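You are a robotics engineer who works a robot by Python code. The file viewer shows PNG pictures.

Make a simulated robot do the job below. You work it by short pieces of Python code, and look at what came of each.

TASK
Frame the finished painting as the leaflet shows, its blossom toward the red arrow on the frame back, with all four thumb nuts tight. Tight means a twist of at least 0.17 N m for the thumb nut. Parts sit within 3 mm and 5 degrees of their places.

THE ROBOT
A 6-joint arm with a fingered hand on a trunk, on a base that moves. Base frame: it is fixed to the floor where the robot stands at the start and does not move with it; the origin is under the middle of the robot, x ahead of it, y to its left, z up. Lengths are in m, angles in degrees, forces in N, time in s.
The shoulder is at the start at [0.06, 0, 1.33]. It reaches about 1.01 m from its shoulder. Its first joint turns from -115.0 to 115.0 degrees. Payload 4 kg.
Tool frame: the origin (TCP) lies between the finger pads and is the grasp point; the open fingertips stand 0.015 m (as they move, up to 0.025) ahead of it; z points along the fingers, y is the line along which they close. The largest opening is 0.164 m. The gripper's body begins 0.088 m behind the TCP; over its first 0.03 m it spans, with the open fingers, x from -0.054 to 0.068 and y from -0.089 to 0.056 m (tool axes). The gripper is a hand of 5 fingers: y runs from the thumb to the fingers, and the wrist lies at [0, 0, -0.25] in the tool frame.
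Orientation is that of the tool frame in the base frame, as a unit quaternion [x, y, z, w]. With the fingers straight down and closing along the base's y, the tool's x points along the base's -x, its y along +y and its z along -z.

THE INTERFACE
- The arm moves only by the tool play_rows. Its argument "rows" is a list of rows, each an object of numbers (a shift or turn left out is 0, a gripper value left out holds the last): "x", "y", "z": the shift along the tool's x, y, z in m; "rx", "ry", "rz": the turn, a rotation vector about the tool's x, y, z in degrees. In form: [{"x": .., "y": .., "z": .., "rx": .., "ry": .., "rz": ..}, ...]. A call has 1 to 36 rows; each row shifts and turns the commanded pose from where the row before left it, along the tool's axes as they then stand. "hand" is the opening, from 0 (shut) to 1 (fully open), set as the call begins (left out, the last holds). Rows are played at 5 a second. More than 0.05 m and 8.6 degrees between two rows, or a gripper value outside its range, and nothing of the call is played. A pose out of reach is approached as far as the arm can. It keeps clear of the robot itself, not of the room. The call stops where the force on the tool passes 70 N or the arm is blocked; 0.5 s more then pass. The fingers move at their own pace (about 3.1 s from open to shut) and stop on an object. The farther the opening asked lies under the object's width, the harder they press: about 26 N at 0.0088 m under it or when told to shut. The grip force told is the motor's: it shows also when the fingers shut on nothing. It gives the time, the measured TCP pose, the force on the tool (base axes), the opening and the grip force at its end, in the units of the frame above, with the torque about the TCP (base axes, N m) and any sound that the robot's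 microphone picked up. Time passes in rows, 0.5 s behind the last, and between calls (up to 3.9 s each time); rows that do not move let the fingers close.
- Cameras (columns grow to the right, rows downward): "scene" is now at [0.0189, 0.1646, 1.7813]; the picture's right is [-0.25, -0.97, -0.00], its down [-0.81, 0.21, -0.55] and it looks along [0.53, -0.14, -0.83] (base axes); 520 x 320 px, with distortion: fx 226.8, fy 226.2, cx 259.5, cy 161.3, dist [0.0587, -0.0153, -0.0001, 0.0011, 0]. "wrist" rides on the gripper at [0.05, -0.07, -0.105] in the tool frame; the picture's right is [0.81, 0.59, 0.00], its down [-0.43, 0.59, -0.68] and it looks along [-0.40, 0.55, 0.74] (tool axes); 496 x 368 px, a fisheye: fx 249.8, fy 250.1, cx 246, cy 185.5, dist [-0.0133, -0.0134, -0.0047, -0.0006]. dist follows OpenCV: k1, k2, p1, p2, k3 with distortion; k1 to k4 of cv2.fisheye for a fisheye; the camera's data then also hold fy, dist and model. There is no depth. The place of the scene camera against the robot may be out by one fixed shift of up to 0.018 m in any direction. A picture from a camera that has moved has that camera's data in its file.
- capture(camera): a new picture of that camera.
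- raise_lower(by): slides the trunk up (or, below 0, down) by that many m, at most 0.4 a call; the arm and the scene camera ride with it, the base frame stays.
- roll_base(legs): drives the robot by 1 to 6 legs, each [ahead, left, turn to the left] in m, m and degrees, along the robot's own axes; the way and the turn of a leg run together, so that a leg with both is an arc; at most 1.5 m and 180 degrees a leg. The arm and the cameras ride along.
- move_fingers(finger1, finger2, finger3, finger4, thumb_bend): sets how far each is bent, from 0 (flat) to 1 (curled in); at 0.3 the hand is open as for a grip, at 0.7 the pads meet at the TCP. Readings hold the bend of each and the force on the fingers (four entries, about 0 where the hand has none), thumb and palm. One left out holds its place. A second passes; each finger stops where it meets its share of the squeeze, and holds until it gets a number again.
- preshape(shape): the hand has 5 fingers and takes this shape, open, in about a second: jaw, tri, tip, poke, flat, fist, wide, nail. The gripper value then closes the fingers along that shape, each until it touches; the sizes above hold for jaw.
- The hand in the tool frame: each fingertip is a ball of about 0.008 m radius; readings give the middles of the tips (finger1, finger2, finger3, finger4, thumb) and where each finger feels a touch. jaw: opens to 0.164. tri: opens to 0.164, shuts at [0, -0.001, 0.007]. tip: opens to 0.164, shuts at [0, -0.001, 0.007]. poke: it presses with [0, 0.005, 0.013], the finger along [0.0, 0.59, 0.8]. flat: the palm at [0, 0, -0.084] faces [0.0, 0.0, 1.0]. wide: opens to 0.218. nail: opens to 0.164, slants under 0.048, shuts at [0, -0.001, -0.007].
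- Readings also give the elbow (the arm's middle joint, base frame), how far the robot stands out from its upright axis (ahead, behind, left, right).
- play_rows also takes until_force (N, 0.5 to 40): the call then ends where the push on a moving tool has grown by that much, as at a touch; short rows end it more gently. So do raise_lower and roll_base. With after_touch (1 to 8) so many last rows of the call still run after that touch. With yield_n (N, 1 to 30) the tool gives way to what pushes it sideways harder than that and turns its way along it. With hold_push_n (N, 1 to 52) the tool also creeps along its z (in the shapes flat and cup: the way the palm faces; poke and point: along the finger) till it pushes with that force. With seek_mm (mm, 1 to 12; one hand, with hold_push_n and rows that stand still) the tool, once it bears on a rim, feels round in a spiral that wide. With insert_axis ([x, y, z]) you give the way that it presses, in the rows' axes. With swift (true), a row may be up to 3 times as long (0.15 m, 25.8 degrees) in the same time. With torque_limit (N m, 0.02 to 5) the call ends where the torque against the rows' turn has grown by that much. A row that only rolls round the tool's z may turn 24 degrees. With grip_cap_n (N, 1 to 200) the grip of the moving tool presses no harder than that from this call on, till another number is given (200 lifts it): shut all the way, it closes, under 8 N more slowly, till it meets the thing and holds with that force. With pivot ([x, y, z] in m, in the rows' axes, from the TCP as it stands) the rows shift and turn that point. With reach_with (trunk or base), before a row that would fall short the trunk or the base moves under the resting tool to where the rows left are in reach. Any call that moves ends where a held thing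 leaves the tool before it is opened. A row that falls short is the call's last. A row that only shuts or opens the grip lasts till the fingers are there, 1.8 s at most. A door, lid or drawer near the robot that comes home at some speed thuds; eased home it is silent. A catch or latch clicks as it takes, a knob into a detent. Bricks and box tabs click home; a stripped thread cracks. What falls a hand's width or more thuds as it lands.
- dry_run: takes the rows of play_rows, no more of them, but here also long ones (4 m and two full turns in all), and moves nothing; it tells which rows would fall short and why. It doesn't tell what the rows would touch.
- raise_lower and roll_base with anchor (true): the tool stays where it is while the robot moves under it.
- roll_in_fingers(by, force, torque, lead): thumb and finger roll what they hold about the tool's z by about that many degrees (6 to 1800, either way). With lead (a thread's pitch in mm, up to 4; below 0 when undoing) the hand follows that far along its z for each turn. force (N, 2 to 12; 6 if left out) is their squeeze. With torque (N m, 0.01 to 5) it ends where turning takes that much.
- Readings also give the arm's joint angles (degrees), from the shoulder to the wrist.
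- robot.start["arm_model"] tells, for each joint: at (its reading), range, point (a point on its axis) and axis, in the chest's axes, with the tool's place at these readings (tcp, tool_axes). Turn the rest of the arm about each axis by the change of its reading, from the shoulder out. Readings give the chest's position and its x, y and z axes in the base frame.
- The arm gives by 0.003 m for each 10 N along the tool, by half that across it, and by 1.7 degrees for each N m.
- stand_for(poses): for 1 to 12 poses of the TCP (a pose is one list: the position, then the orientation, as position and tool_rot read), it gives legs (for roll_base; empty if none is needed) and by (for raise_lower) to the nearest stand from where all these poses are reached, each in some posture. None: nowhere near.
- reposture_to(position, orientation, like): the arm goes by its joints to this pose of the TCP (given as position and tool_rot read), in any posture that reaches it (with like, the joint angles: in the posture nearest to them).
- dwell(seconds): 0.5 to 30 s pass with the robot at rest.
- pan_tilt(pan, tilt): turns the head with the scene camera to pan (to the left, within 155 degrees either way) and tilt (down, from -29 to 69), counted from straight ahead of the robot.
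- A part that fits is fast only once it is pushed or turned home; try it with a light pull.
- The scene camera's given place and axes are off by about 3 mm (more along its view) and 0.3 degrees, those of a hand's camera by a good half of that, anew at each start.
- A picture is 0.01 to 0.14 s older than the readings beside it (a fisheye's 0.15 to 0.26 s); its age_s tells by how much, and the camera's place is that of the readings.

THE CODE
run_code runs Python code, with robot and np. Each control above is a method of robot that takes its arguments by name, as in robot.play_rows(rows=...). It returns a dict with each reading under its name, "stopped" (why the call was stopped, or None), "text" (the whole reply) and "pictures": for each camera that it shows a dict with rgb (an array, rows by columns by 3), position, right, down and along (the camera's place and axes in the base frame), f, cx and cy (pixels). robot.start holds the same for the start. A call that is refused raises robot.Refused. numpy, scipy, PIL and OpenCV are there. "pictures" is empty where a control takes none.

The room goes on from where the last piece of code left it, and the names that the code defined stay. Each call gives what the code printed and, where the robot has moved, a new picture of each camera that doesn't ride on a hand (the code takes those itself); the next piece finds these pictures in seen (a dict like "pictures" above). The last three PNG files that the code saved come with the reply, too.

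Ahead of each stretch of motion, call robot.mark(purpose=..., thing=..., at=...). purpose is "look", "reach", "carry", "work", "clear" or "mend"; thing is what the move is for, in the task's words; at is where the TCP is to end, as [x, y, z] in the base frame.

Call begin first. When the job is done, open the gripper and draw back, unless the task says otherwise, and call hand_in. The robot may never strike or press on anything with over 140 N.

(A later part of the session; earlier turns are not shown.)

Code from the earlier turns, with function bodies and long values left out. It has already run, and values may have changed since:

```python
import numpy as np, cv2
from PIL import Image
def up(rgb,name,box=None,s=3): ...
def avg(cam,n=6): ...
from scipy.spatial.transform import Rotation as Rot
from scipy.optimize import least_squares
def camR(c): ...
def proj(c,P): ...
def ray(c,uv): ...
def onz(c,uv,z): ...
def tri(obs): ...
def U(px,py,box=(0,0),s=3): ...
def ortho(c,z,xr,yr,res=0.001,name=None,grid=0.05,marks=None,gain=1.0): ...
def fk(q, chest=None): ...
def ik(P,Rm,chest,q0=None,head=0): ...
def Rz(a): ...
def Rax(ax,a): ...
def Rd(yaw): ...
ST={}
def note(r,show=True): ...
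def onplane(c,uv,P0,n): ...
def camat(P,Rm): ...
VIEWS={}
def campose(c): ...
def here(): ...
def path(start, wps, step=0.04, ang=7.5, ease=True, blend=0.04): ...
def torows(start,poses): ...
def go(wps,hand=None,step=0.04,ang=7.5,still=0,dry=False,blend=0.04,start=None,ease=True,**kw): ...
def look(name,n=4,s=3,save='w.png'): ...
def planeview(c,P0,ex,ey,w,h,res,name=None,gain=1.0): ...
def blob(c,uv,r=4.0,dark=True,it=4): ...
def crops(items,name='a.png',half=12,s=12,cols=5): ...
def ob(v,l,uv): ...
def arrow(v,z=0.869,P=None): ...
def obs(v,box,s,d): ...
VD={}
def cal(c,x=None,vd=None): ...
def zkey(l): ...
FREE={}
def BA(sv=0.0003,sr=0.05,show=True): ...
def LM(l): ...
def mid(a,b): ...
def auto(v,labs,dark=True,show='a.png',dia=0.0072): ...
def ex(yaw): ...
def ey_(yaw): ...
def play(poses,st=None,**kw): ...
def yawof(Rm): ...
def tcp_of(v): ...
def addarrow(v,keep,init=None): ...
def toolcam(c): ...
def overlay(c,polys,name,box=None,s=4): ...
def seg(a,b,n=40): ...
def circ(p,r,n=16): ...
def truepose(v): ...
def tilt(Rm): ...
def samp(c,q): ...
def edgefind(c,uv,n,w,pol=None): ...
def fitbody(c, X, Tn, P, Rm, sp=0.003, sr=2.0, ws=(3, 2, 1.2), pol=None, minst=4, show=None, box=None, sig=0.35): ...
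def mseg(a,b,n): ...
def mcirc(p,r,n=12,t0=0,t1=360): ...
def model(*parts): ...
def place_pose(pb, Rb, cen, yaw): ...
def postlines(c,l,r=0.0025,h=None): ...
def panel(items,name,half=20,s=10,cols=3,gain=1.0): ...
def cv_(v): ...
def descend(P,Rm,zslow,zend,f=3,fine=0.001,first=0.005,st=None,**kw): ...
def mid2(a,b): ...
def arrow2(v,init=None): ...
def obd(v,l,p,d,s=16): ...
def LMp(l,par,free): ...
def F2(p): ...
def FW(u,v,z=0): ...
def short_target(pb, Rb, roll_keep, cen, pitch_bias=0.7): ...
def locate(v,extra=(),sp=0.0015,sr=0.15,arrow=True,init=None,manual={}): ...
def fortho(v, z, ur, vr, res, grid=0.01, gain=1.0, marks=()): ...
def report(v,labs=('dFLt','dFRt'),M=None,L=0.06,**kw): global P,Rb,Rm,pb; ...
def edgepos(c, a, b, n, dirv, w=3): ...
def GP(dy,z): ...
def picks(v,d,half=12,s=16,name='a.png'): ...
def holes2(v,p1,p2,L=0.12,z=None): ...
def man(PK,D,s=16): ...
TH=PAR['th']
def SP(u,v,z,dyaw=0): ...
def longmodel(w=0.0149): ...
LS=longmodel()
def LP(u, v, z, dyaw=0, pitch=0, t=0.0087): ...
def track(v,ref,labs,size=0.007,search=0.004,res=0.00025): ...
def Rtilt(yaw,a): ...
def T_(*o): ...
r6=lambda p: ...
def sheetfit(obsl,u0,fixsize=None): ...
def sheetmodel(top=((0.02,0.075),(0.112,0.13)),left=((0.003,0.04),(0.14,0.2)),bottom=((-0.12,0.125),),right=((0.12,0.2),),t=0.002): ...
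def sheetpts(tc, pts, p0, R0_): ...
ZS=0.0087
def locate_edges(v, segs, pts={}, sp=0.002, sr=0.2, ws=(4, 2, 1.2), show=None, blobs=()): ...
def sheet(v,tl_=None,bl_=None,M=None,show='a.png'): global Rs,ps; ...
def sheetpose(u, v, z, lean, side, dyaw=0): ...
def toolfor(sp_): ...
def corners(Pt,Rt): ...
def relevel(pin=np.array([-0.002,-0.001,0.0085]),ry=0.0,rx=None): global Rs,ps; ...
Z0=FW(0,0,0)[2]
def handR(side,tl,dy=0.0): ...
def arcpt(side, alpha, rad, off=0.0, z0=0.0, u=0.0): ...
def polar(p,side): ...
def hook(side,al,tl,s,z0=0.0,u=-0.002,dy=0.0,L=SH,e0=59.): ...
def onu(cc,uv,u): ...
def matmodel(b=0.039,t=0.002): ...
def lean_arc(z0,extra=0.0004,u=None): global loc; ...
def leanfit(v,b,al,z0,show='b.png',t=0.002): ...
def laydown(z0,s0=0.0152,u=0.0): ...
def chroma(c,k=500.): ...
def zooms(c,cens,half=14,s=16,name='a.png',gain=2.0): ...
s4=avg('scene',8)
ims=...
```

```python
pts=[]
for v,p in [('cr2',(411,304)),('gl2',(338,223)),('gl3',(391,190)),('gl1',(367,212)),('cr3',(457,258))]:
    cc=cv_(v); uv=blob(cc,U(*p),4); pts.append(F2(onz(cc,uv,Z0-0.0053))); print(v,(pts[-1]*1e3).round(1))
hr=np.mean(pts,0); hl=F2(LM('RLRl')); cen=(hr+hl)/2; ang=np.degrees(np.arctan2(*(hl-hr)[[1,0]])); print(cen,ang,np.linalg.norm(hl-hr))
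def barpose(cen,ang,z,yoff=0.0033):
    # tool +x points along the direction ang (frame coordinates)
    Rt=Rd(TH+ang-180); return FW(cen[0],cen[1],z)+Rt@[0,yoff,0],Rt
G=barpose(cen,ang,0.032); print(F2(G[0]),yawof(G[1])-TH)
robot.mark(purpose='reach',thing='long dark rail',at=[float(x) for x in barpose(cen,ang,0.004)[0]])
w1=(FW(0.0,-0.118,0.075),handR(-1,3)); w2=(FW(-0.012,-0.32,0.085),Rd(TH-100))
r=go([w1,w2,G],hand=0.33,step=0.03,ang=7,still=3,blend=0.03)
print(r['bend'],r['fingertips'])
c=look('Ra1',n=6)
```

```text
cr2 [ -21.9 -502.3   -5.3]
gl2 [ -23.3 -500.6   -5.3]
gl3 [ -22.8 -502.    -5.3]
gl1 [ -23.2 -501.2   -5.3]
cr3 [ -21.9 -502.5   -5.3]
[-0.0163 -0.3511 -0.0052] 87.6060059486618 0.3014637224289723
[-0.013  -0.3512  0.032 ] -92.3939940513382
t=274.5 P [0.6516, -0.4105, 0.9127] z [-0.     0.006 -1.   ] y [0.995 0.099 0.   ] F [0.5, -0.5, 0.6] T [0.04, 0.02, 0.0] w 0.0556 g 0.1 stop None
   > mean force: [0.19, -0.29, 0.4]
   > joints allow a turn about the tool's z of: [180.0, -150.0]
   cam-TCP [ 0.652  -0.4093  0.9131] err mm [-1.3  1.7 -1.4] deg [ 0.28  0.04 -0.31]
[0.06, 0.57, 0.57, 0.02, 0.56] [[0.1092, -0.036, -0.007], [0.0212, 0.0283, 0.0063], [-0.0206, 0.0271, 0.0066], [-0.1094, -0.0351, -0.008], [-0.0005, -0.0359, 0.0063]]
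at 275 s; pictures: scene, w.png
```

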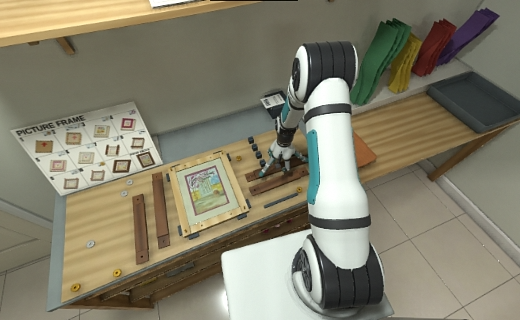

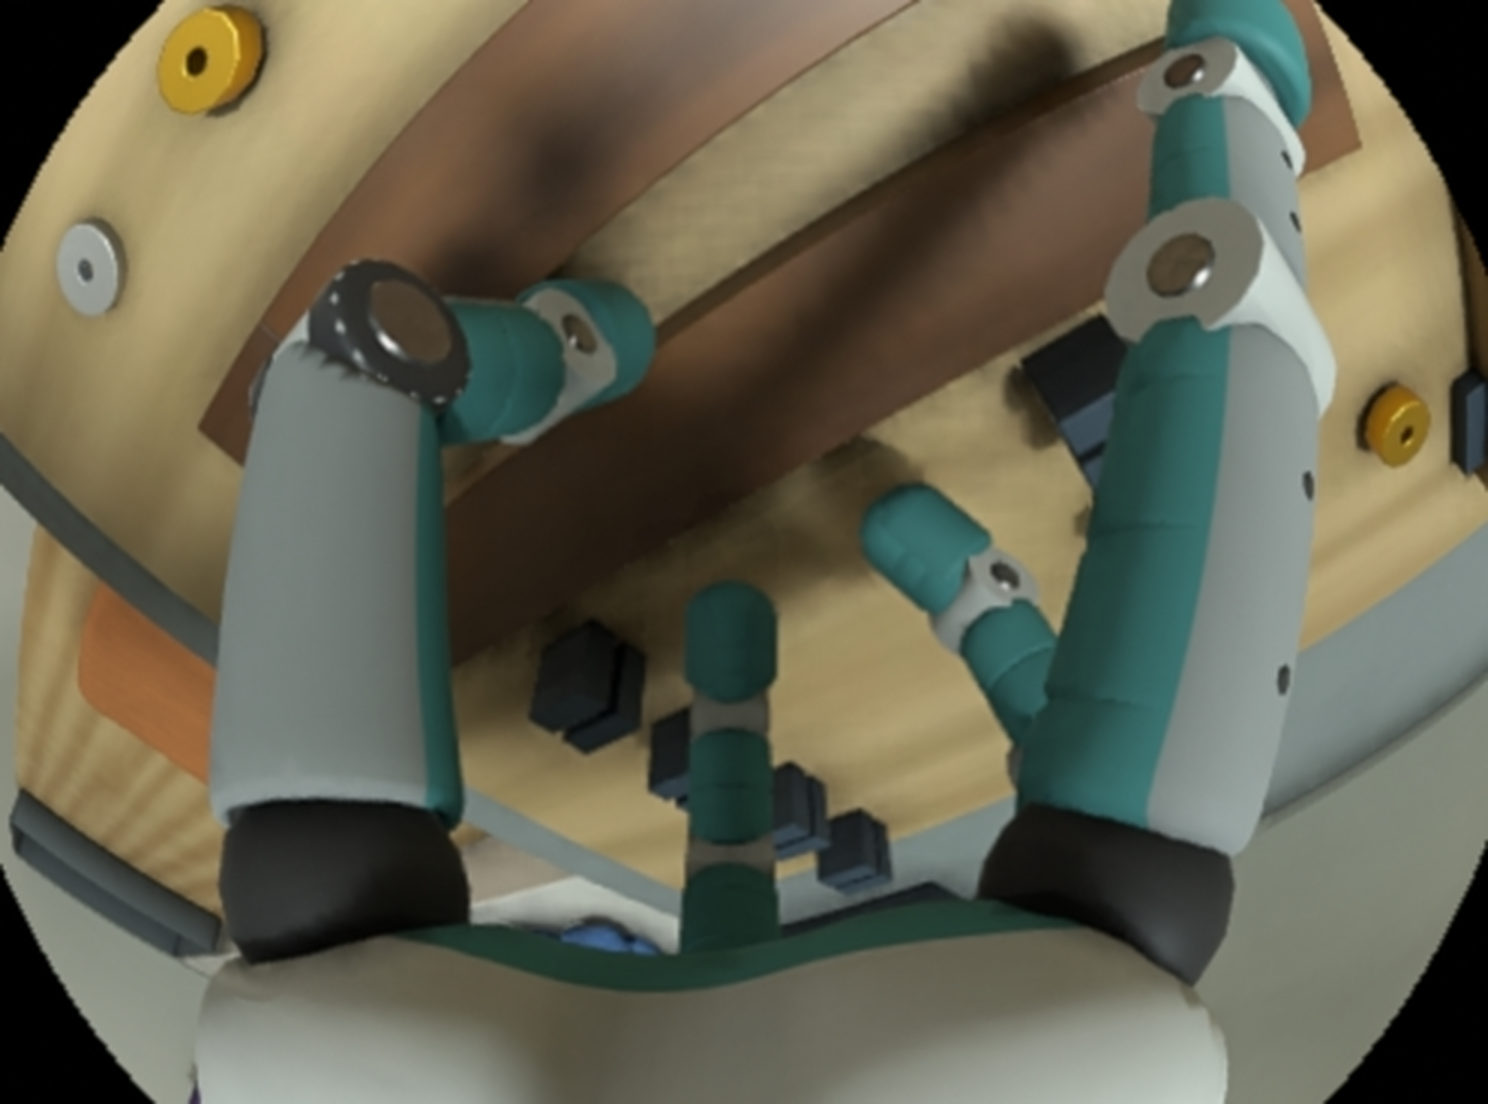

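```python
c=VIEWS['Ra1']; tc=toolcam(c); P,Rm=truepose('Ra1'); zb=(P[2]-0.870); print('bench z in tool',zb,tilt(Rm))
def railfit(tc,zb,w0=0.041,h0=0.014,y0=-0.0033,x0=0.0,half=0.17,show='b.png',xr=((0.015,0.085),(-0.07,0.06))):
    def parts(x):
        y,yaw,w,h,xx=x; R_=Rz(np.degrees(yaw))
        M=model(mseg((xr[0][0],-w/2,zb),(xr[0][1],-w/2,zb),14),mseg((xr[0][0],-w/2,zb-h),(xr[0][1],-w/2,zb-h),14),mseg((xr[1][0],w/2,zb-h),(xr[1][1],w/2,zb-h),24),mseg((half+xx,-0.008,zb-h/2),(half+xx,0.018,zb-h/2),6))
        return M[0]@R_.T+[0,y,0],M[1]@R_.T
    x=np.array([y0,0,w0,h0,x0])
    for wd in (3,2,1.2):
        X,Tn=parts(x); uv=proj(tc,X); t=proj(tc,X+1e-4*Tn)-uv; t/=np.linalg.norm(t,axis=1)[:,None]; n=np.stack([-t[:,1],t[:,0]],1)
        off,s_=edgefind(tc,uv,n,wd); ok=s_>3; q=uv+off[:,None]*n
        s=least_squares(lambda x:(((proj(tc,parts(x)[0])-q)*n).sum(1))[ok]/0.3,x,loss='cauchy',x_scale=1e-3); x=s.x
    print('n',ok.sum(),'med',np.median(np.abs(s.fun))*.3,'y %.1f yaw %.2f w %.1f h %.1f x %.1f'%(x[0]*1e3,np.degrees(x[1]),x[2]*1e3,x[3]*1e3,x[4]*1e3))
    if show: overlay(tc,[(parts(x)[0],(255,0,0))],show,None,3)
    return x
x=railfit(tc,zb)
```

```text
bench z in tool 0.04313593919966219 [0.28 0.04]
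n 57 med 0.06892484330253251 y -2.1 yaw -0.51 w 41.2 h 13.9 x -1.9
at 275 s; pictures: b.png
```

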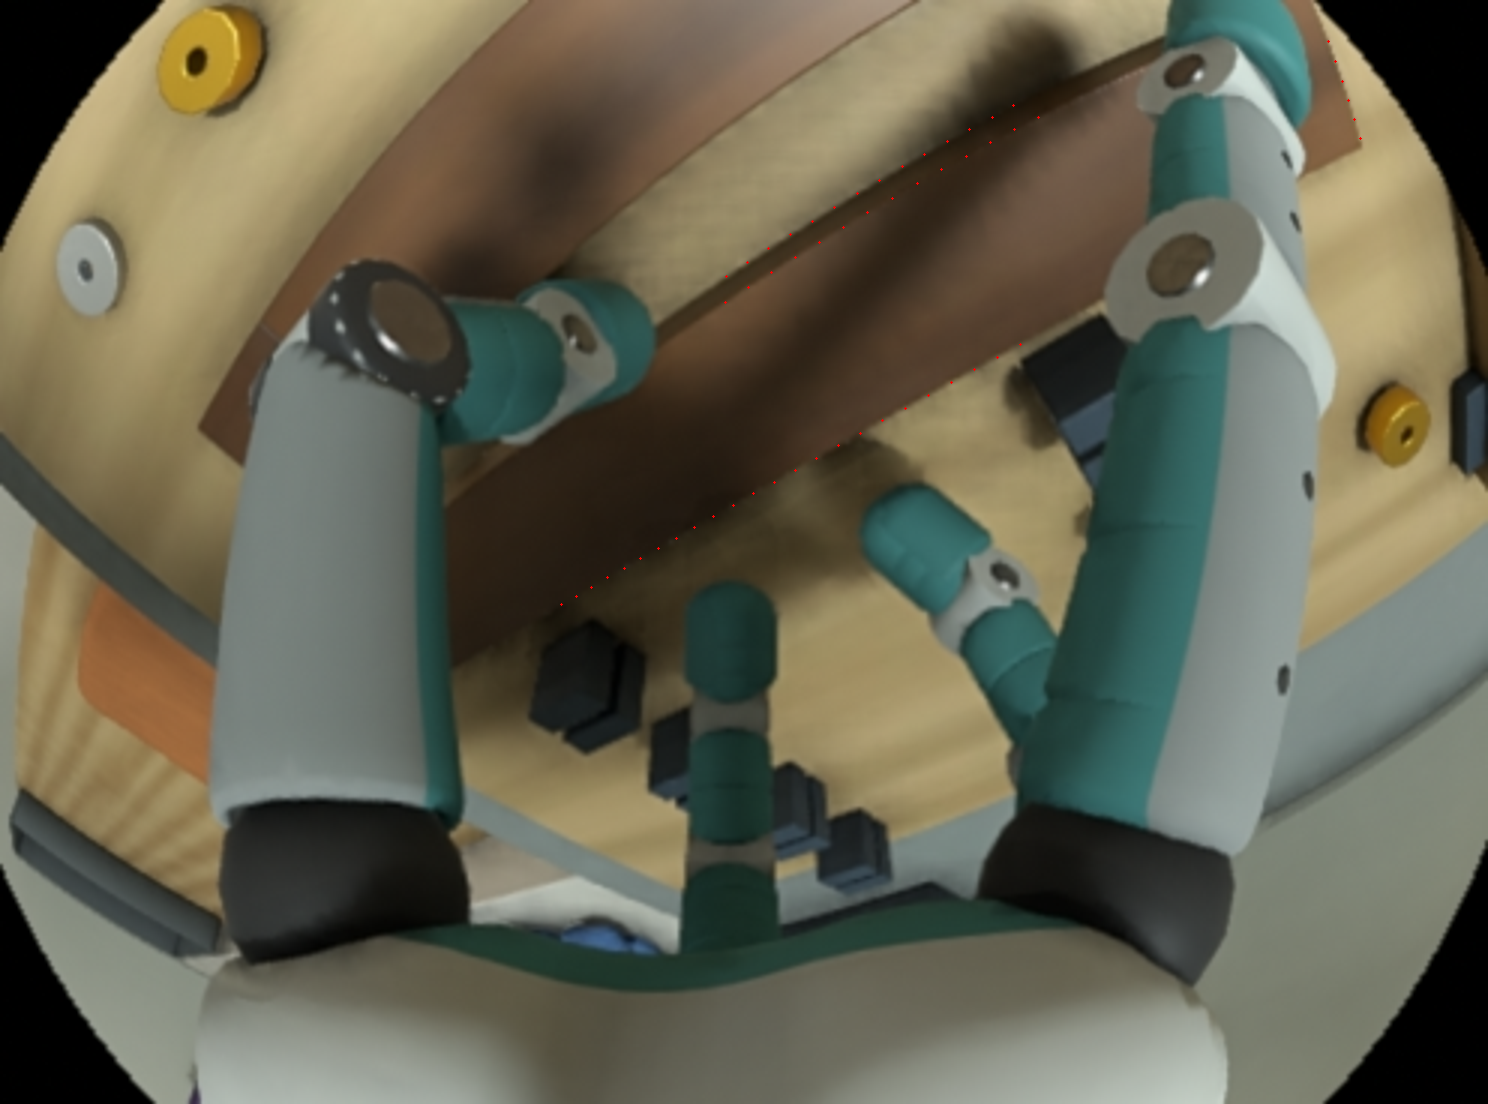

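```python
def grab_bar(P,Rm,x,zb,ymid=-0.0038,gap=0.0012,hand=0.18,cap=13):
    yaw=yawof(Rm)-np.degrees(x[1]); Rt=Rd(yaw)
    Pt=P+Rm@[x[4],x[0]-ymid,zb]; Pt[2]+=0.0146+gap
    A=np.r_[Pt[:2],P[2]-0.008]
    r=go([(A,Rt),(Pt,Rt)],start=(P,Rm),step=0.005,ang=1,until_force=3,blend=0.004)
    if r['stopped']: return r
    r=note(robot.play_rows(rows=[dict(x=0.0)]*3,hand=hand,grip_cap_n=cap)); print(r['bend'],r['fingertips'],r['finger forces']); return r
r=grab_bar(P,Rm,x,zb)
c=look('Ra2',n=6)
```

```text
t=276.4 P [0.6553, -0.4143, 0.8854] z [-0.005 -0.003 -1.   ] y [ 0.994  0.106 -0.006] F [-0.4, 0.7, -0.8] T [-0.03, -0.02, 0.0] w 0.0556 g 0.1 stop None
   > joints allow a turn about the tool's z of: [190.0, -150.0]
   cam-TCP [ 0.6543 -0.4126  0.8856] err mm [ 0.4 -1.9 -0.2] deg [-0.33  0.24 -0.05]
t=278.1 P [0.6555, -0.4128, 0.8856] z [-0.004 -0.004 -1.   ] y [ 0.994  0.106 -0.004] F [-0.2, 0.0, 0.4] T [-0.04, 0.01, -0.02] w 0.045 g 12.6 stop None
   > mean force: [-0.11, 0.04, 0.19]
   > touch: [[0.0954, -0.0244, 0.002], [0.0157, 0.0186, 0.0063], [-0.0159, 0.0183, 0.0061], [-0.0955, -0.025, 0.0022], [0.0002, -0.024, 0.0061]]
   > joints allow a turn about the tool's z of: [190.0, -150.0]
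[0.22, 0.6, 0.6, 0.19, 0.59] [[0.0957, -0.0302, 0.0017], [0.0159, 0.0239, 0.006], [-0.0155, 0.0228, 0.0059], [-0.0955, -0.0323, 0.0019], [-0.0004, -0.0286, 0.0063]] [0.6, 6.1, 6.4, 0.5, 11.2, 0.1]
at 278 s; pictures: scene, w.png
```

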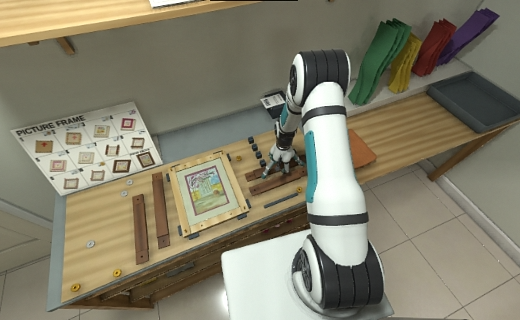

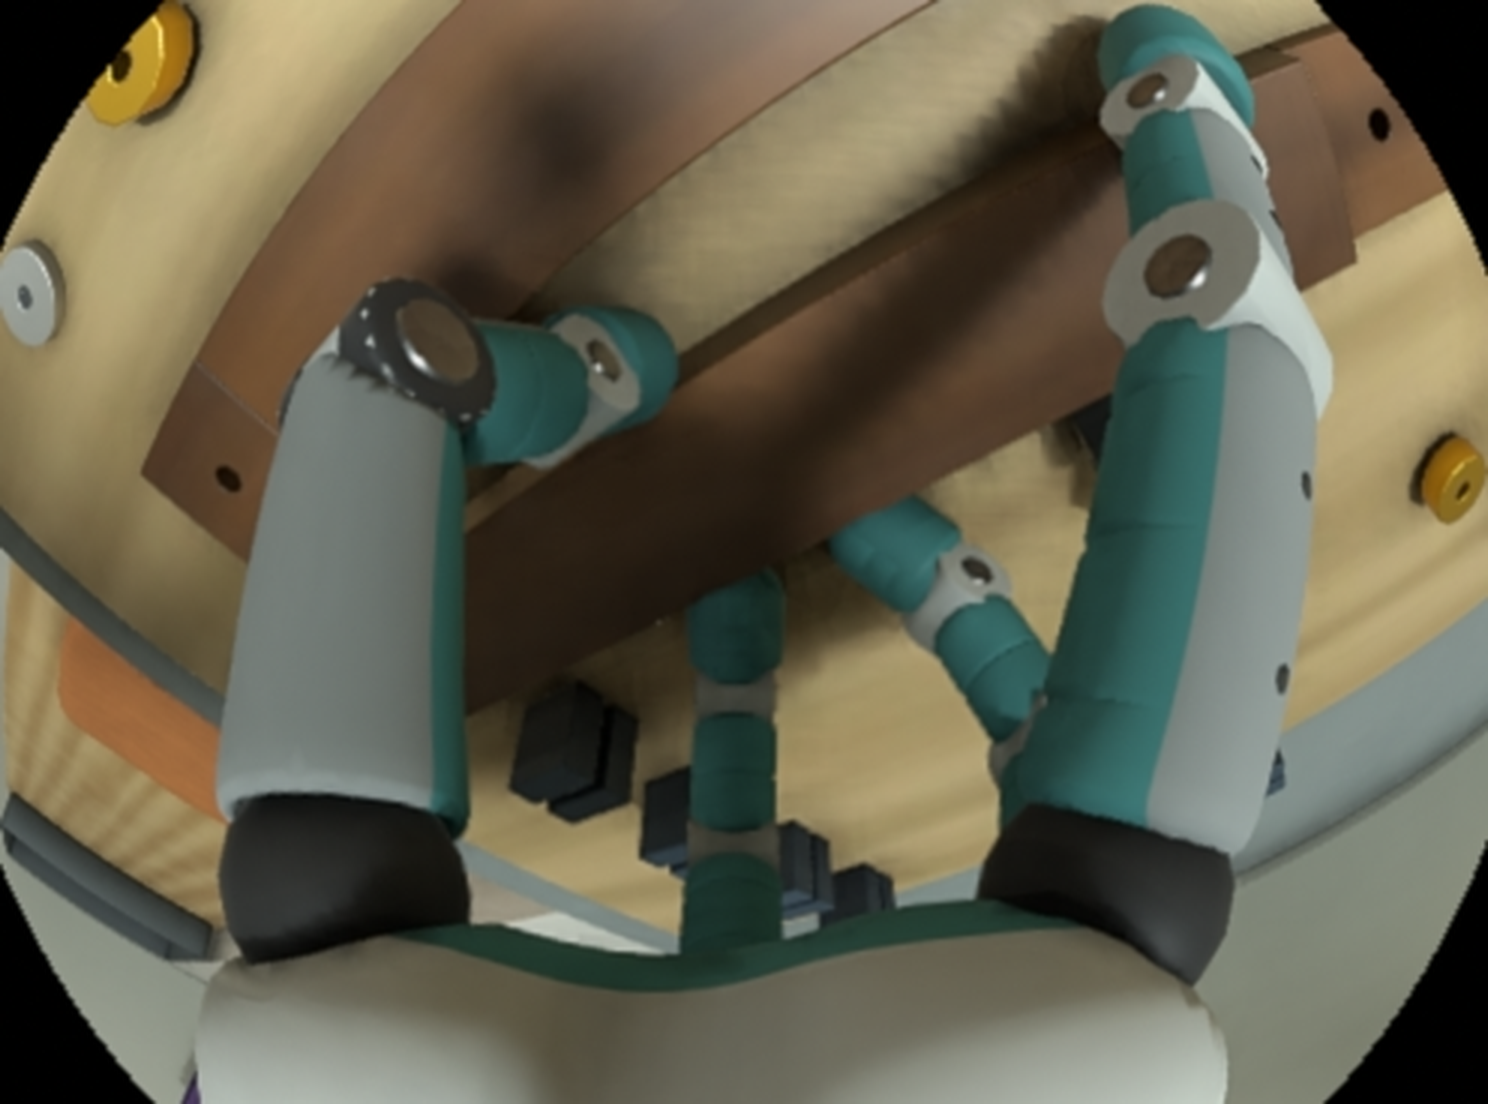

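```python
c=VIEWS['Ra2']; tc=toolcam(c); P,Rm=truepose('Ra2'); zb=P[2]-0.870; print(zb)
def railmodel(w=0.041,h=0.014,xs=0.1292,hx=0.15,zh=0.007,rh=0.0035):
    return model(mseg((0.02,-w/2,0),(0.05,-w/2,0),8),mseg((0.012,-w/2,h),(0.06,-w/2,h),10),mseg((0.115,-w/2,0),(0.127,-w/2,0),4),mseg((-0.055,-w/2,0),(-0.038,-w/2,0),5),
                 mseg((-0.09,w/2,0),(-0.035,w/2,0),12),mseg((0.032,w/2,0),(0.068,w/2,0),10),mseg((0.114,w/2,0),(0.127,w/2,0),5),
                 mseg((xs,-0.018,0),(xs,0.018,0),10),mseg((0.14,w/2,zh),(0.162,w/2,zh),6),mcirc((hx,0,zh),rh,14))
pr=np.array([0,-0.0028,zb-0.014]); Rb=np.eye(3)
for n,p,z in [('hole',(1379,124),zb-0.007),('step far corner',(1356,262),zb-0.014),('step near corner',(1297,62),zb-0.014)]:
    uv=U(*p); uv=blob(tc,uv,6) if n=='hole' else uv
    print(n,(onplane(tc,uv,np.array([0,0,z]),np.array([0,0,1.]))*1e3).round(1))
RM=railmodel()
pr,Rb=fitbody(tc,*RM,pr,Rb,sp=[0.003,0.003,0.0005],sr=[0.5,0.3,2],ws=(3,2,1.2),minst=2.5,show='b.png')
print(pr,np.degrees(Rot.from_matrix(Rb).as_rotvec()))
```

```text
0.016746931575358226
hole [153.9  -2.2   9.7]
step far corner [131.6  19.1   2.7]
step near corner [130.  -23.3   2.7]
fit n=84/84 med|e| 0.16 px; P [ 0.0006 -0.0037  0.0014] rot [-1.4   0.69 -0.13] sd mm [0.32 0.15 0.28] deg [0.26 0.18 0.12]
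[ 0.0006 -0.0037  0.0014] [-1.3965  0.695  -0.1276]
at 278 s; pictures: b.png
```

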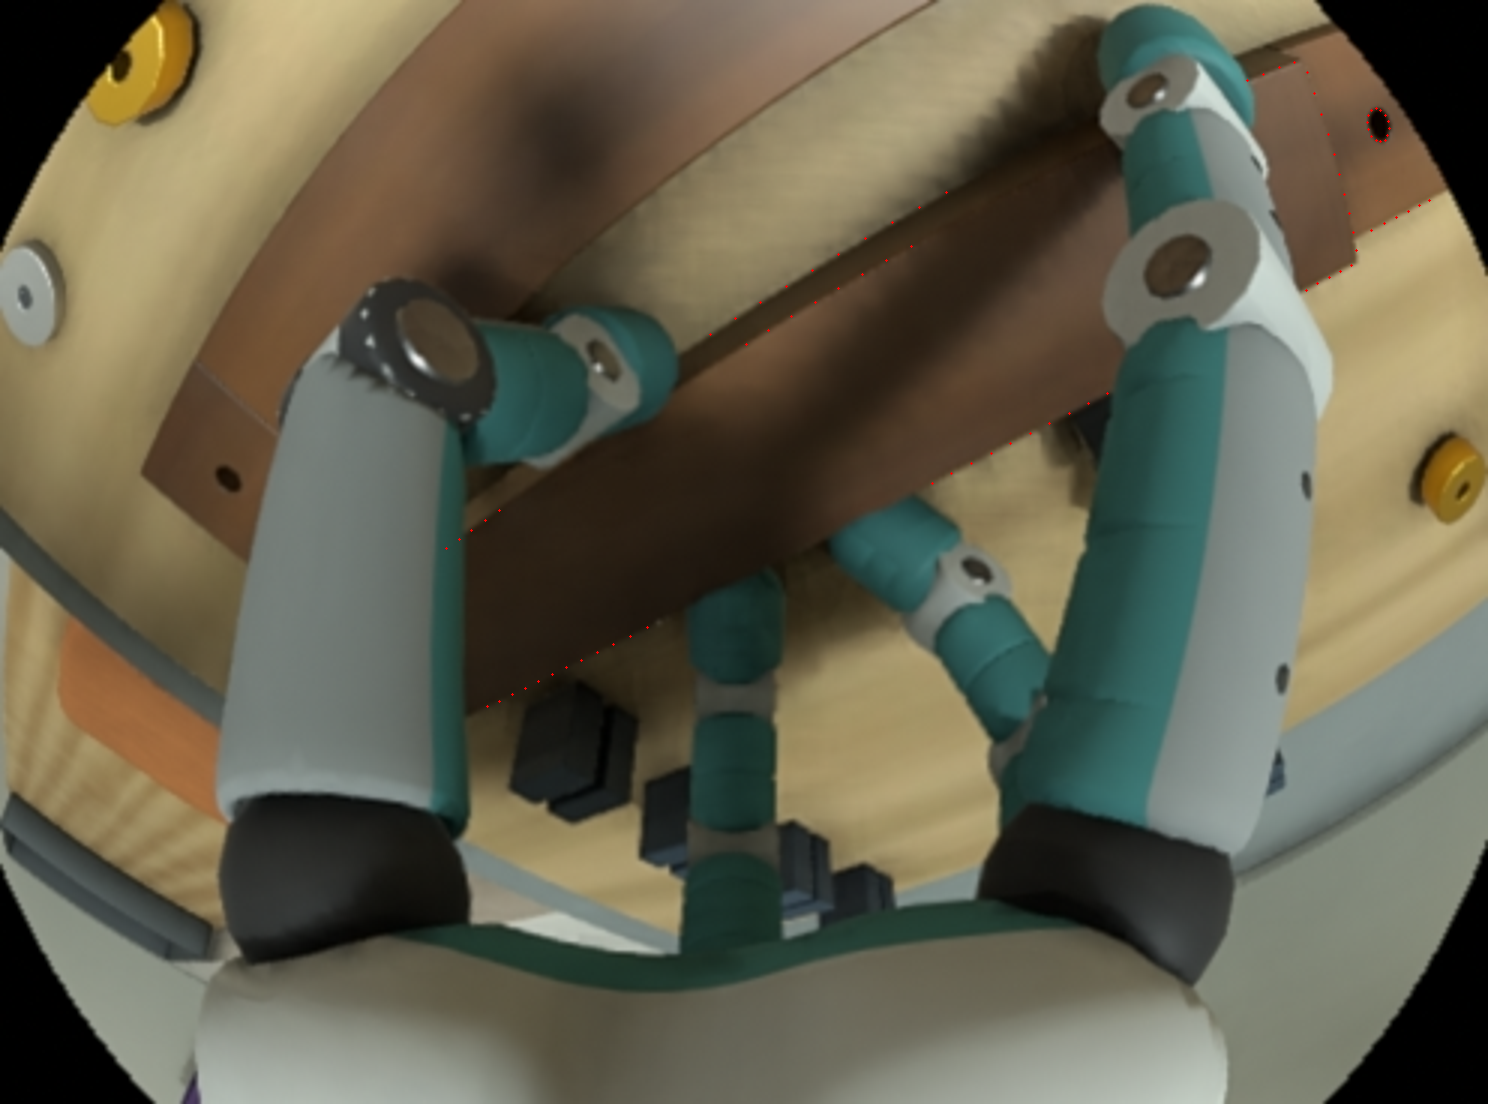

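```python
def fitdims(tc,zb,Rl,mk,d0,x0=(0,-0.003,0)):
    def pts(x):
        X,Tn=mk(*x[3:]); R_=Rl@Rz(np.degrees(x[2])); h=0.014
        return (X-[0,0,h])@R_.T+[x[0],x[1],zb],Tn@R_.T
    x=np.r_[x0,d0]
    for wd in (2.5,1.5,1.2):
        X,Tn=pts(x); uv=proj(tc,X); t=proj(tc,X+1e-4*Tn)-uv; t/=np.linalg.norm(t,axis=1)[:,None]; n=np.stack([-t[:,1],t[:,0]],1)
        off,s_=edgefind(tc,uv,n,wd); ok=s_>2.5; q=uv+off[:,None]*n
        s=least_squares(lambda x:(((proj(tc,pts(x)[0])-q)*n).sum(1))[ok]/0.3,x,loss='cauchy',x_scale=1e-3); x=s.x
    print('zb %.1f med %.3f cost %.1f'%(zb*1e3,np.median(np.abs(s.fun))*.3,s.cost),(x[:2]*1e3).round(2),np.degrees(x[2]).round(2),(x[3:]*1e3).round(2)); return x
Rl=Rm.T@Rd(yawof(Rm)); print(np.degrees(Rot.from_matrix(Rl).as_rotvec()))
for z in (0.014,0.015,0.016,0.017,0.018):
    fitdims(tc,z,Rl,lambda w,xs,zh,rh:railmodel(w,0.014,xs,0.15,zh,rh),[0.041,0.129,0.007,0.0035])
print('hole by earlier map',Rm.T@(LM('RLRl')-P), ST['position'],P)
```

```text
[-0.2411  0.3876 -0.0008]
zb 14.0 med 0.157 cost 23.4 [ 0.54 -4.39] 0.07 [ 41.04 128.77   6.9    3.37]
zb 15.0 med 0.156 cost 21.3 [ 1.51 -3.79] 0.08 [ 41.4  128.56   6.99   3.4 ]
zb 16.0 med 0.139 cost 21.1 [ 2.46 -3.16] 0.07 [ 41.8  128.24   7.05   3.44]
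zb 17.0 med 0.180 cost 25.0 [ 3.4  -2.52] 0.05 [ 42.21 128.06   7.09   3.47]
zb 18.0 med 0.129 cost 22.6 [ 0.79 -1.95] 0.08 [ 42.55 131.38   7.01   0.  ]
hole by earlier map [ 0.1524 -0.0043  0.0082] [0.6555, -0.4128, 0.8856] [ 0.655  -0.4124  0.8867]
at 278 s; pictures: none, as the robot has not moved
```

```python
RM=railmodel(0.042,0.014,0.1282,0.15,0.007,0.0035); pr=np.array([0.0027,-0.003,0.0023]); Rb=Rl.copy()
POST={'FL':(0.15,0.12),'FR':(0.15,-0.12),'NL':(-0.15,0.12),'NR':(-0.15,-0.12)}
def postsegs(v,names,z0=0.012,z1=0.033,r=0.0025,n=6):
    cp=F2(cv_(v)['position']); out=[]
    for k in names:
        p=np.array(POST[k]); d=p-cp[:2]; t=np.array([-d[1],d[0]])/np.linalg.norm(d)
        for s_ in (-1,1): out.append(((*(p+s_*r*t),z0),(*(p+s_*r*t),z1),n))
    return out
S9=[((-0.12,0.135,ZS),(0.0,0.135,ZS),12),((-0.12,0.105,ZS),(0.04,0.105,ZS),12),((-0.165,0.09,ZS),(-0.165,-0.1,ZS),14),((-0.135,0.09,ZS),(-0.135,-0.1,ZS),14),((0.135,0.03,ZS),(0.135,-0.07,ZS),12),((0.0,-0.135,ZS),(0.07,-0.135,ZS),8),((0.0,-0.105,ZS),(0.09,-0.105,ZS),8),((-0.07,-0.135,ZS),(-0.05,-0.135,ZS),4),((-0.13,-0.135,ZS),(-0.11,-0.135,ZS),3)]
P9,R9=locate_edges('gl9',S9+postsegs('gl9',['NL','NR'],n=10),show='a.png',ws=(2,1.2,1.0))
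def rect(cu,cv,th,a,b,z,sides='FNLR',n=14,lim={}):
    R_=Rz(th)[:2,:2]; Q=lambda x,y:(*(np.array([cu,cv])+R_@[x,y]),z); m=0.004
    D={'F':lambda l:(Q(a,l[0]),Q(a,l[1]),n),'N':lambda l:(Q(-a,l[0]),Q(-a,l[1]),n),'L':lambda l:(Q(l[0],b),Q(l[1],b),n),'R':lambda l:(Q(l[0],-b),Q(l[1],-b),n)}
    return [D[k](lim.get(k,(-b+m,b-m) if k in 'FN' else (-a+m,a-m))) for k in sides]
def fitrect(views,x,z,free=5,show=None):
    x=np.array(x,float)
    def pts(x,sides,lim): return model(*[mseg(FW(*a),FW(*b),n) for a,b,n in rect(*x,z,sides,14,lim)])
    for wd in (2.5,1.5,1.2):
        D=[]
        for v,sides,lim in views:
            cc=cv_(v); X,Tn=pts(x,sides,lim); uv=proj(cc,X); t=proj(cc,X+1e-4*Tn)-uv; t/=np.linalg.norm(t,axis=1)[:,None]; n=np.stack([-t[:,1],t[:,0]],1)
            off,s_=edgefind(cc,uv,n,wd); ok=(s_>8)&(uv[:,1]>2); D.append((cc,sides,lim,uv+off[:,None]*n,n,ok))
        f=lambda y:np.concatenate([(((proj(cc,pts(np.r_[y,x[free:]],sides,lim)[0])-q)*n).sum(1))[ok]/0.3 for cc,sides,lim,q,n,ok in D])
        s=least_squares(f,x[:free],loss='cauchy',x_scale=[1e-3,1e-3,0.1,1e-3,1e-3][:free]); x[:free]=s.x
    print([v[0] for v in views],'med %.2f'%(np.median(np.abs(s.fun))*.3),(x[:2]*1e3).round(2),x[2].round(2),(x[3:]*1e3).round(2)); return x
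WC=fitrect([('gl9','FNLR',{'F':(-0.068,0.02),'L':(-0.098,0.04),'R':(-0.0,0.098),'N':(-0.068,0.068)})],[0,0,0,0.102,0.072],0.0055)
WM=fitrect([('gl9','FNLR',{'F':(-0.06,0.02),'L':(-0.09,0.04),'R':(-0.0,0.09)})],[0,0,0,0.095,0.065],0.0035)
for v in ('gl5','gl8','gl4'):
    fitrect([(v,'FNLR',{'F':(-0.03,0.068),'R':(0.03,0.07),'N':(0.02,0.068)})],WC,0.0055)
```

```text
gl9 n 121/127 med 0.10 px {} vd [ 0.2  0.9 -1.1] [-0.02  0.19  0.05] sd [0.74 0.73 0.34]
  pose [ 0.0011 -0.0436  0.1384] yaw-TH -179.94 tilt [19.67  3.22]
['gl9'] med 0.04 [0.51 1.43] -0.09 [101.63  72.44]
['gl9'] med 0.07 [-0.47  1.04] 0.04 [93.83 65.16]
['gl5'] med 0.06 [0.09 1.39] -0.3 [101.76  72.51]
['gl8'] med 0.07 [0.67 1.39] -0.09 [101.67  72.52]
['gl4'] med 0.08 [0.23 1.34] -0.25 [101.57  72.38]
at 278 s; pictures: a.png
```

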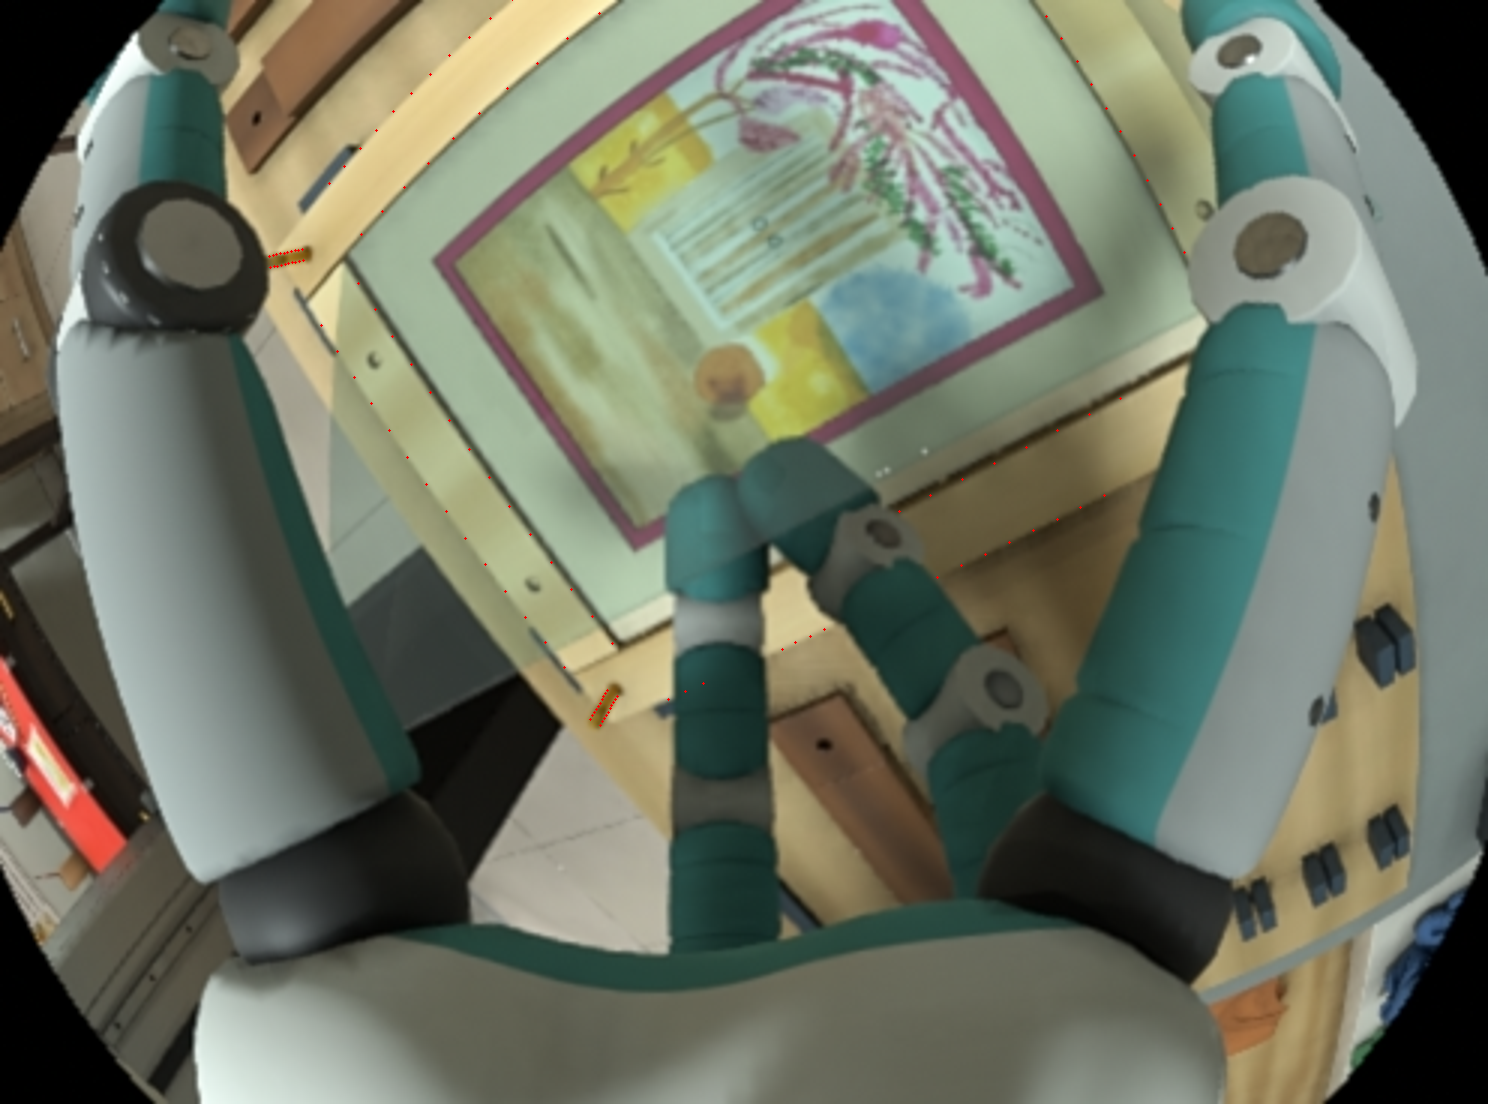

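```python
WC=np.array([0.0005,0.0014,-0.1,0.10165,0.07245])
S10=rect(*WC,0.0055,'RN',24,{'R':(-0.098,0.098),'N':(-0.071,-0.062)})[:1]+rect(*WC,0.0055,'N',4,{'N':(-0.070,-0.062)})+rect(*WC,0.0055,'F',4,{'F':(-0.070,-0.064)})+rect(*WC,0.0055,'N',4,{'N':(0.055,0.069)})+rect(*WC,0.0055,'L',4,{'L':(-0.099,-0.088)})+[((-0.12,-0.105,ZS),(0.09,-0.105,ZS),16),((-0.135,0.025,ZS),(-0.135,0.0,ZS),4),((-0.135,0.05,ZS),(-0.135,0.07,ZS),4),((-0.10,-0.135,ZS),(-0.05,-0.135,ZS),6),((0.05,-0.135,ZS),(0.09,-0.135,ZS),6)]
for v in ('gl10','cr8'):
    VD[v]=np.zeros(6)
    Pq,Rq=locate_edges(v,S10,show='a.png' if v=='gl10' else None,ws=(3,2,1.2))
def postview(v,k,z0=ZS):
    cc=cv_(v); p=np.array(POST[k]); sg=postsegs(v,[k],z0,0.0359,n=14)
    return (v+' '+k,cc,FW(*p,0.022),[(np.linspace(FW(*a),FW(*b),n),(0,255,255)) for a,b,n in sg]+[(mcirc(FW(*p,0.0359),0.0025,16)[0],(255,0,255)),(mcirc(FW(*p,z0),0.0025,16)[0],(0,255,0))])
panel([postview('gl10','FR'),postview('cr8','FR'),postview('gl9','NR'),postview('gl9','NL'),postview('gl7','NL'),postview('gl6','FL')],'b.png',half=20,s=11)
```

```text
gl10 n 70/76 med 0.14 px {} vd [-2.6  2.5 -1.7] [-0.47 -0.12  0.1 ] sd [0.89 0.42 0.4 ]
  pose [-0.0007 -0.1117  0.0287] yaw-TH -179.70 tilt [6.62 0.83]
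cr8 n 70/76 med 0.10 px {} vd [-0.6  1.4 -1.6] [-0.2   0.02  0.07] sd [0.5  0.36 0.27]
  pose [ 0.0009 -0.1093  0.0279] yaw-TH -179.81 tilt [7.03 0.73]
at 278 s; pictures: a.png, b.png
```

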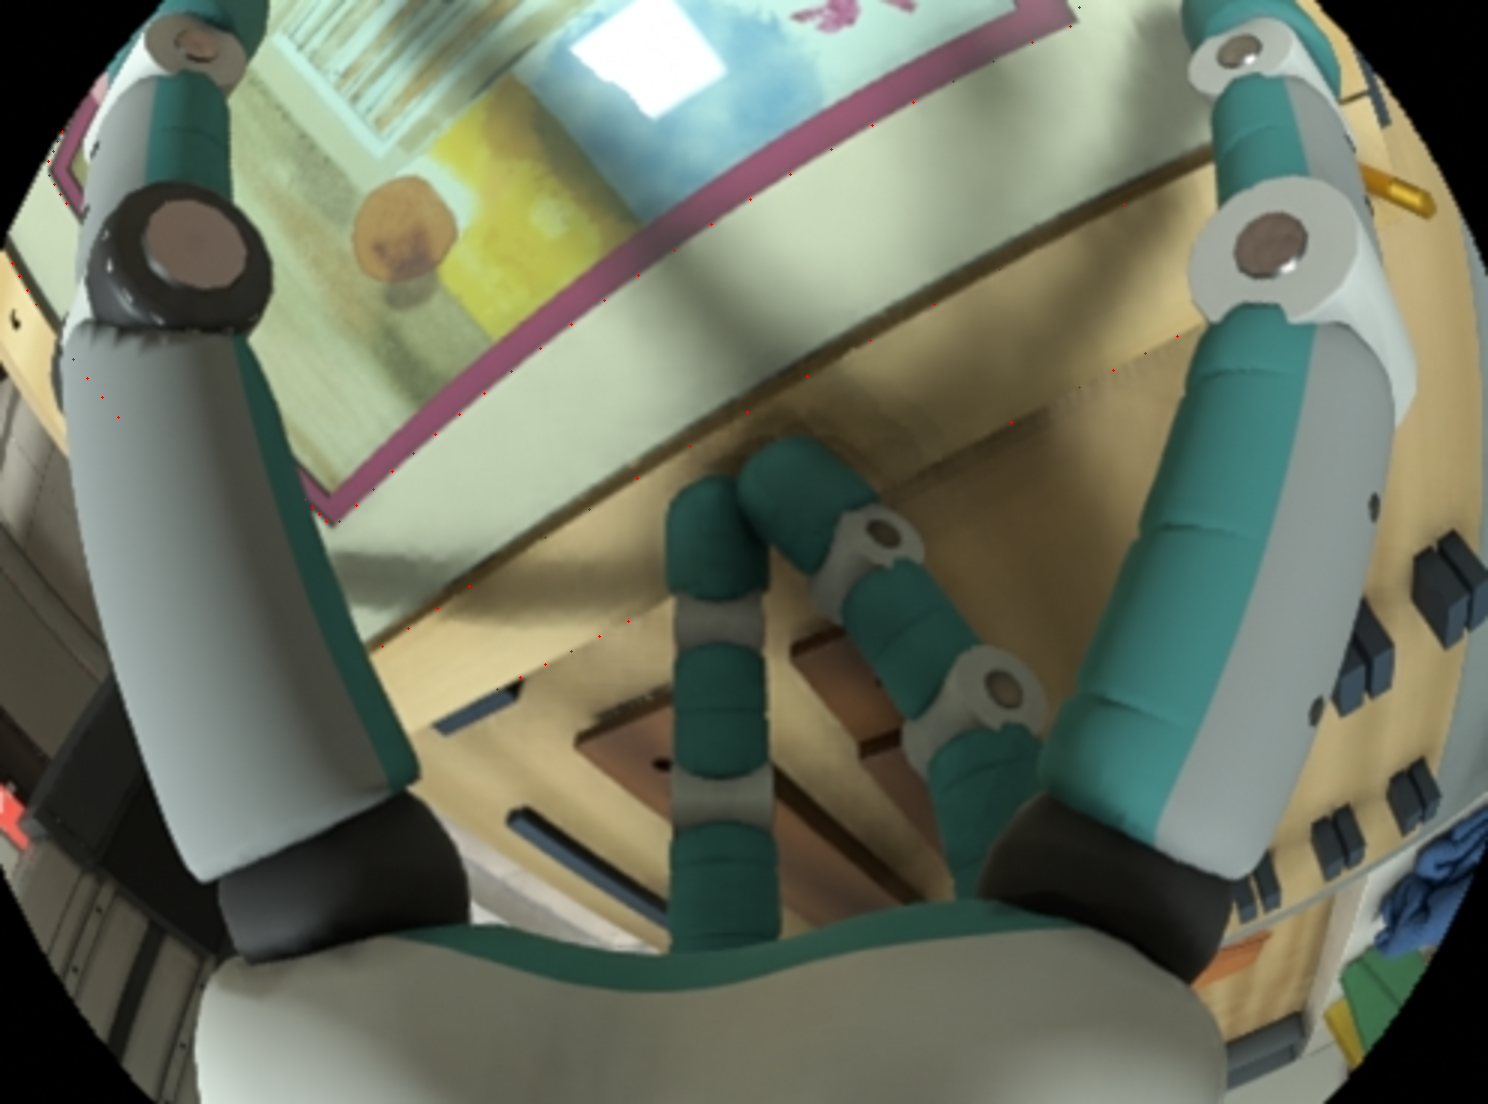

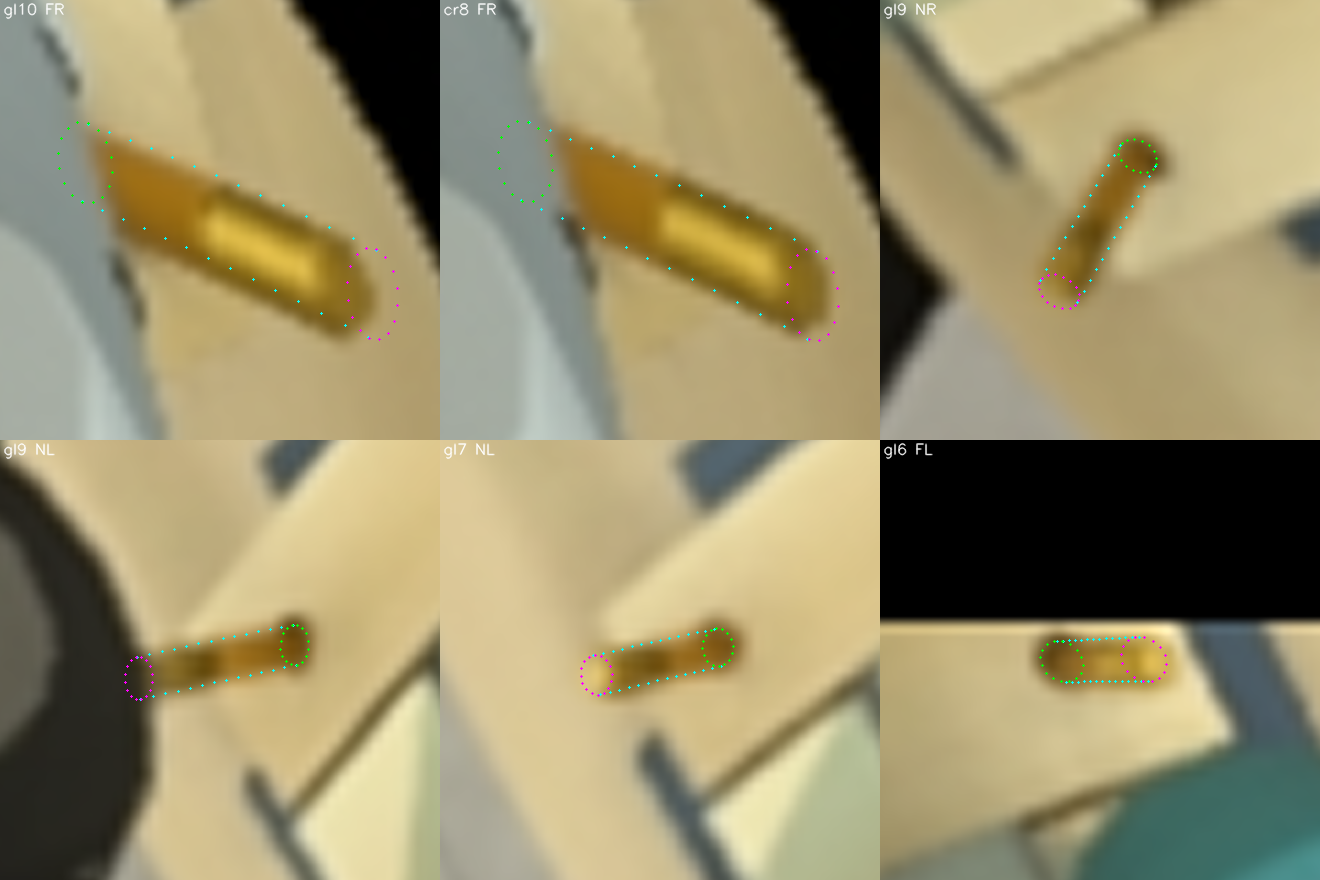

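```python
def win(v,x,spec,zt=0.0055,zb=0.0036):
    cp=F2(cv_(v)['position']); cu,cv,th,a,b=x; R_=Rz(th)[:2,:2]; out=[]
    for k,l0,l1,n in spec:
        outside={'F':cp[0]>cu+a,'N':cp[0]<cu-a,'L':cp[1]>cv+b,'R':cp[1]<cv-b}[k]; z=zt if outside else zb
        Q=lambda x_,y_:(*(np.array([cu,cv])+R_@[x_,y_]),z)
        out.append({'F':(Q(a,l0),Q(a,l1),n),'N':(Q(-a,l0),Q(-a,l1),n),'L':(Q(l0,b),Q(l1,b),n),'R':(Q(l0,-b),Q(l1,-b),n)}[k])
    return out
def fitwin(views,x,free=5):
    x=np.array(x,float); pts=lambda x,v,sp:model(*[mseg(FW(*a),FW(*b),n) for a,b,n in win(v,x,sp)])
    for wd in (2.5,1.5,1.2):
        D=[]
        for v,sp in views:
            cc=cv_(v); X,Tn=pts(x,v,sp); uv=proj(cc,X); t=proj(cc,X+1e-4*Tn)-uv; t/=np.linalg.norm(t,axis=1)[:,None]; n=np.stack([-t[:,1],t[:,0]],1)
            off,s_=edgefind(cc,uv,n,wd); ok=(s_>8)&(uv[:,1]>2); D.append((cc,v,sp,uv+off[:,None]*n,n,ok))
        f=lambda y:np.concatenate([(((proj(cc,pts(np.r_[y,x[free:]],v,sp)[0])-q)*n).sum(1))[ok]/0.3 for cc,v,sp,q,n,ok in D])
        s=least_squares(f,x[:free],loss='cauchy',x_scale=[1e-3,1e-3,0.1,1e-3,1e-3][:free]); x[:free]=s.x
    print([v[0] for v in views],'med %.2f'%(np.median(np.abs(s.fun))*.3),(x[:2]*1e3).round(2),x[2].round(2),(x[3:]*1e3).round(2)); return x
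sp9=[('F',-0.068,0.02,14),('L',-0.098,0.04,14),('R',0.0,0.098,14),('N',-0.068,0.068,14)]
sp8=[('F',-0.068,0.068,14),('L',-0.09,0.098,14),('R',0.02,0.098,14),('N',0.0,0.06,10)]
fitwin([('gl9',sp9)],WC); fitwin([('gl8',sp8)],WC); WC=fitwin([('gl9',sp9),('gl8',sp8)],WC)
for v in ('gl10','cr8'):
    VD[v]=np.zeros(6)
    S10=win(v,WC,[('R',-0.098,0.098,24),('N',-0.070,-0.062,4),('F',-0.070,-0.064,4),('N',0.055,0.069,4),('L',-0.099,-0.088,4)])+[((-0.12,-0.105,ZS),(0.09,-0.105,ZS),16),((-0.135,0.05,ZS),(-0.135,0.07,ZS),4),((-0.10,-0.135,ZS),(-0.05,-0.135,ZS),6),((0.05,-0.135,ZS),(0.09,-0.135,ZS),6)]
    Pq,Rq=locate_edges(v,S10,ws=(2,1.5,1.2))
panel([postview('gl10','FR'),postview('cr8','FR')],'b.png',half=20,s=11,cols=2)
```

```text
['gl9'] med 0.04 [0.12 1.55] -0.08 [102.36  73.01]
['gl8'] med 0.07 [0.38 1.19] -0.11 [102.3  73. ]
['gl9', 'gl8'] med 0.11 [0.23 1.44] -0.18 [102.36  72.94]
gl10 n 67/72 med 0.15 px {} vd [-2.5  2.4 -2.7] [-0.64  0.03  0.02] sd [0.88 0.47 0.4 ]
  pose [-0.0011 -0.112   0.028 ] yaw-TH -179.78 tilt [6.45 0.97]
cr8 n 70/72 med 0.16 px {} vd [-0.4  1.4 -2.3] [-0.33  0.12  0.01] sd [0.56 0.43 0.3 ]
  pose [ 0.0007 -0.1095  0.0274] yaw-TH -179.87 tilt [6.9  0.81]
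at 278 s; pictures: b.png
```

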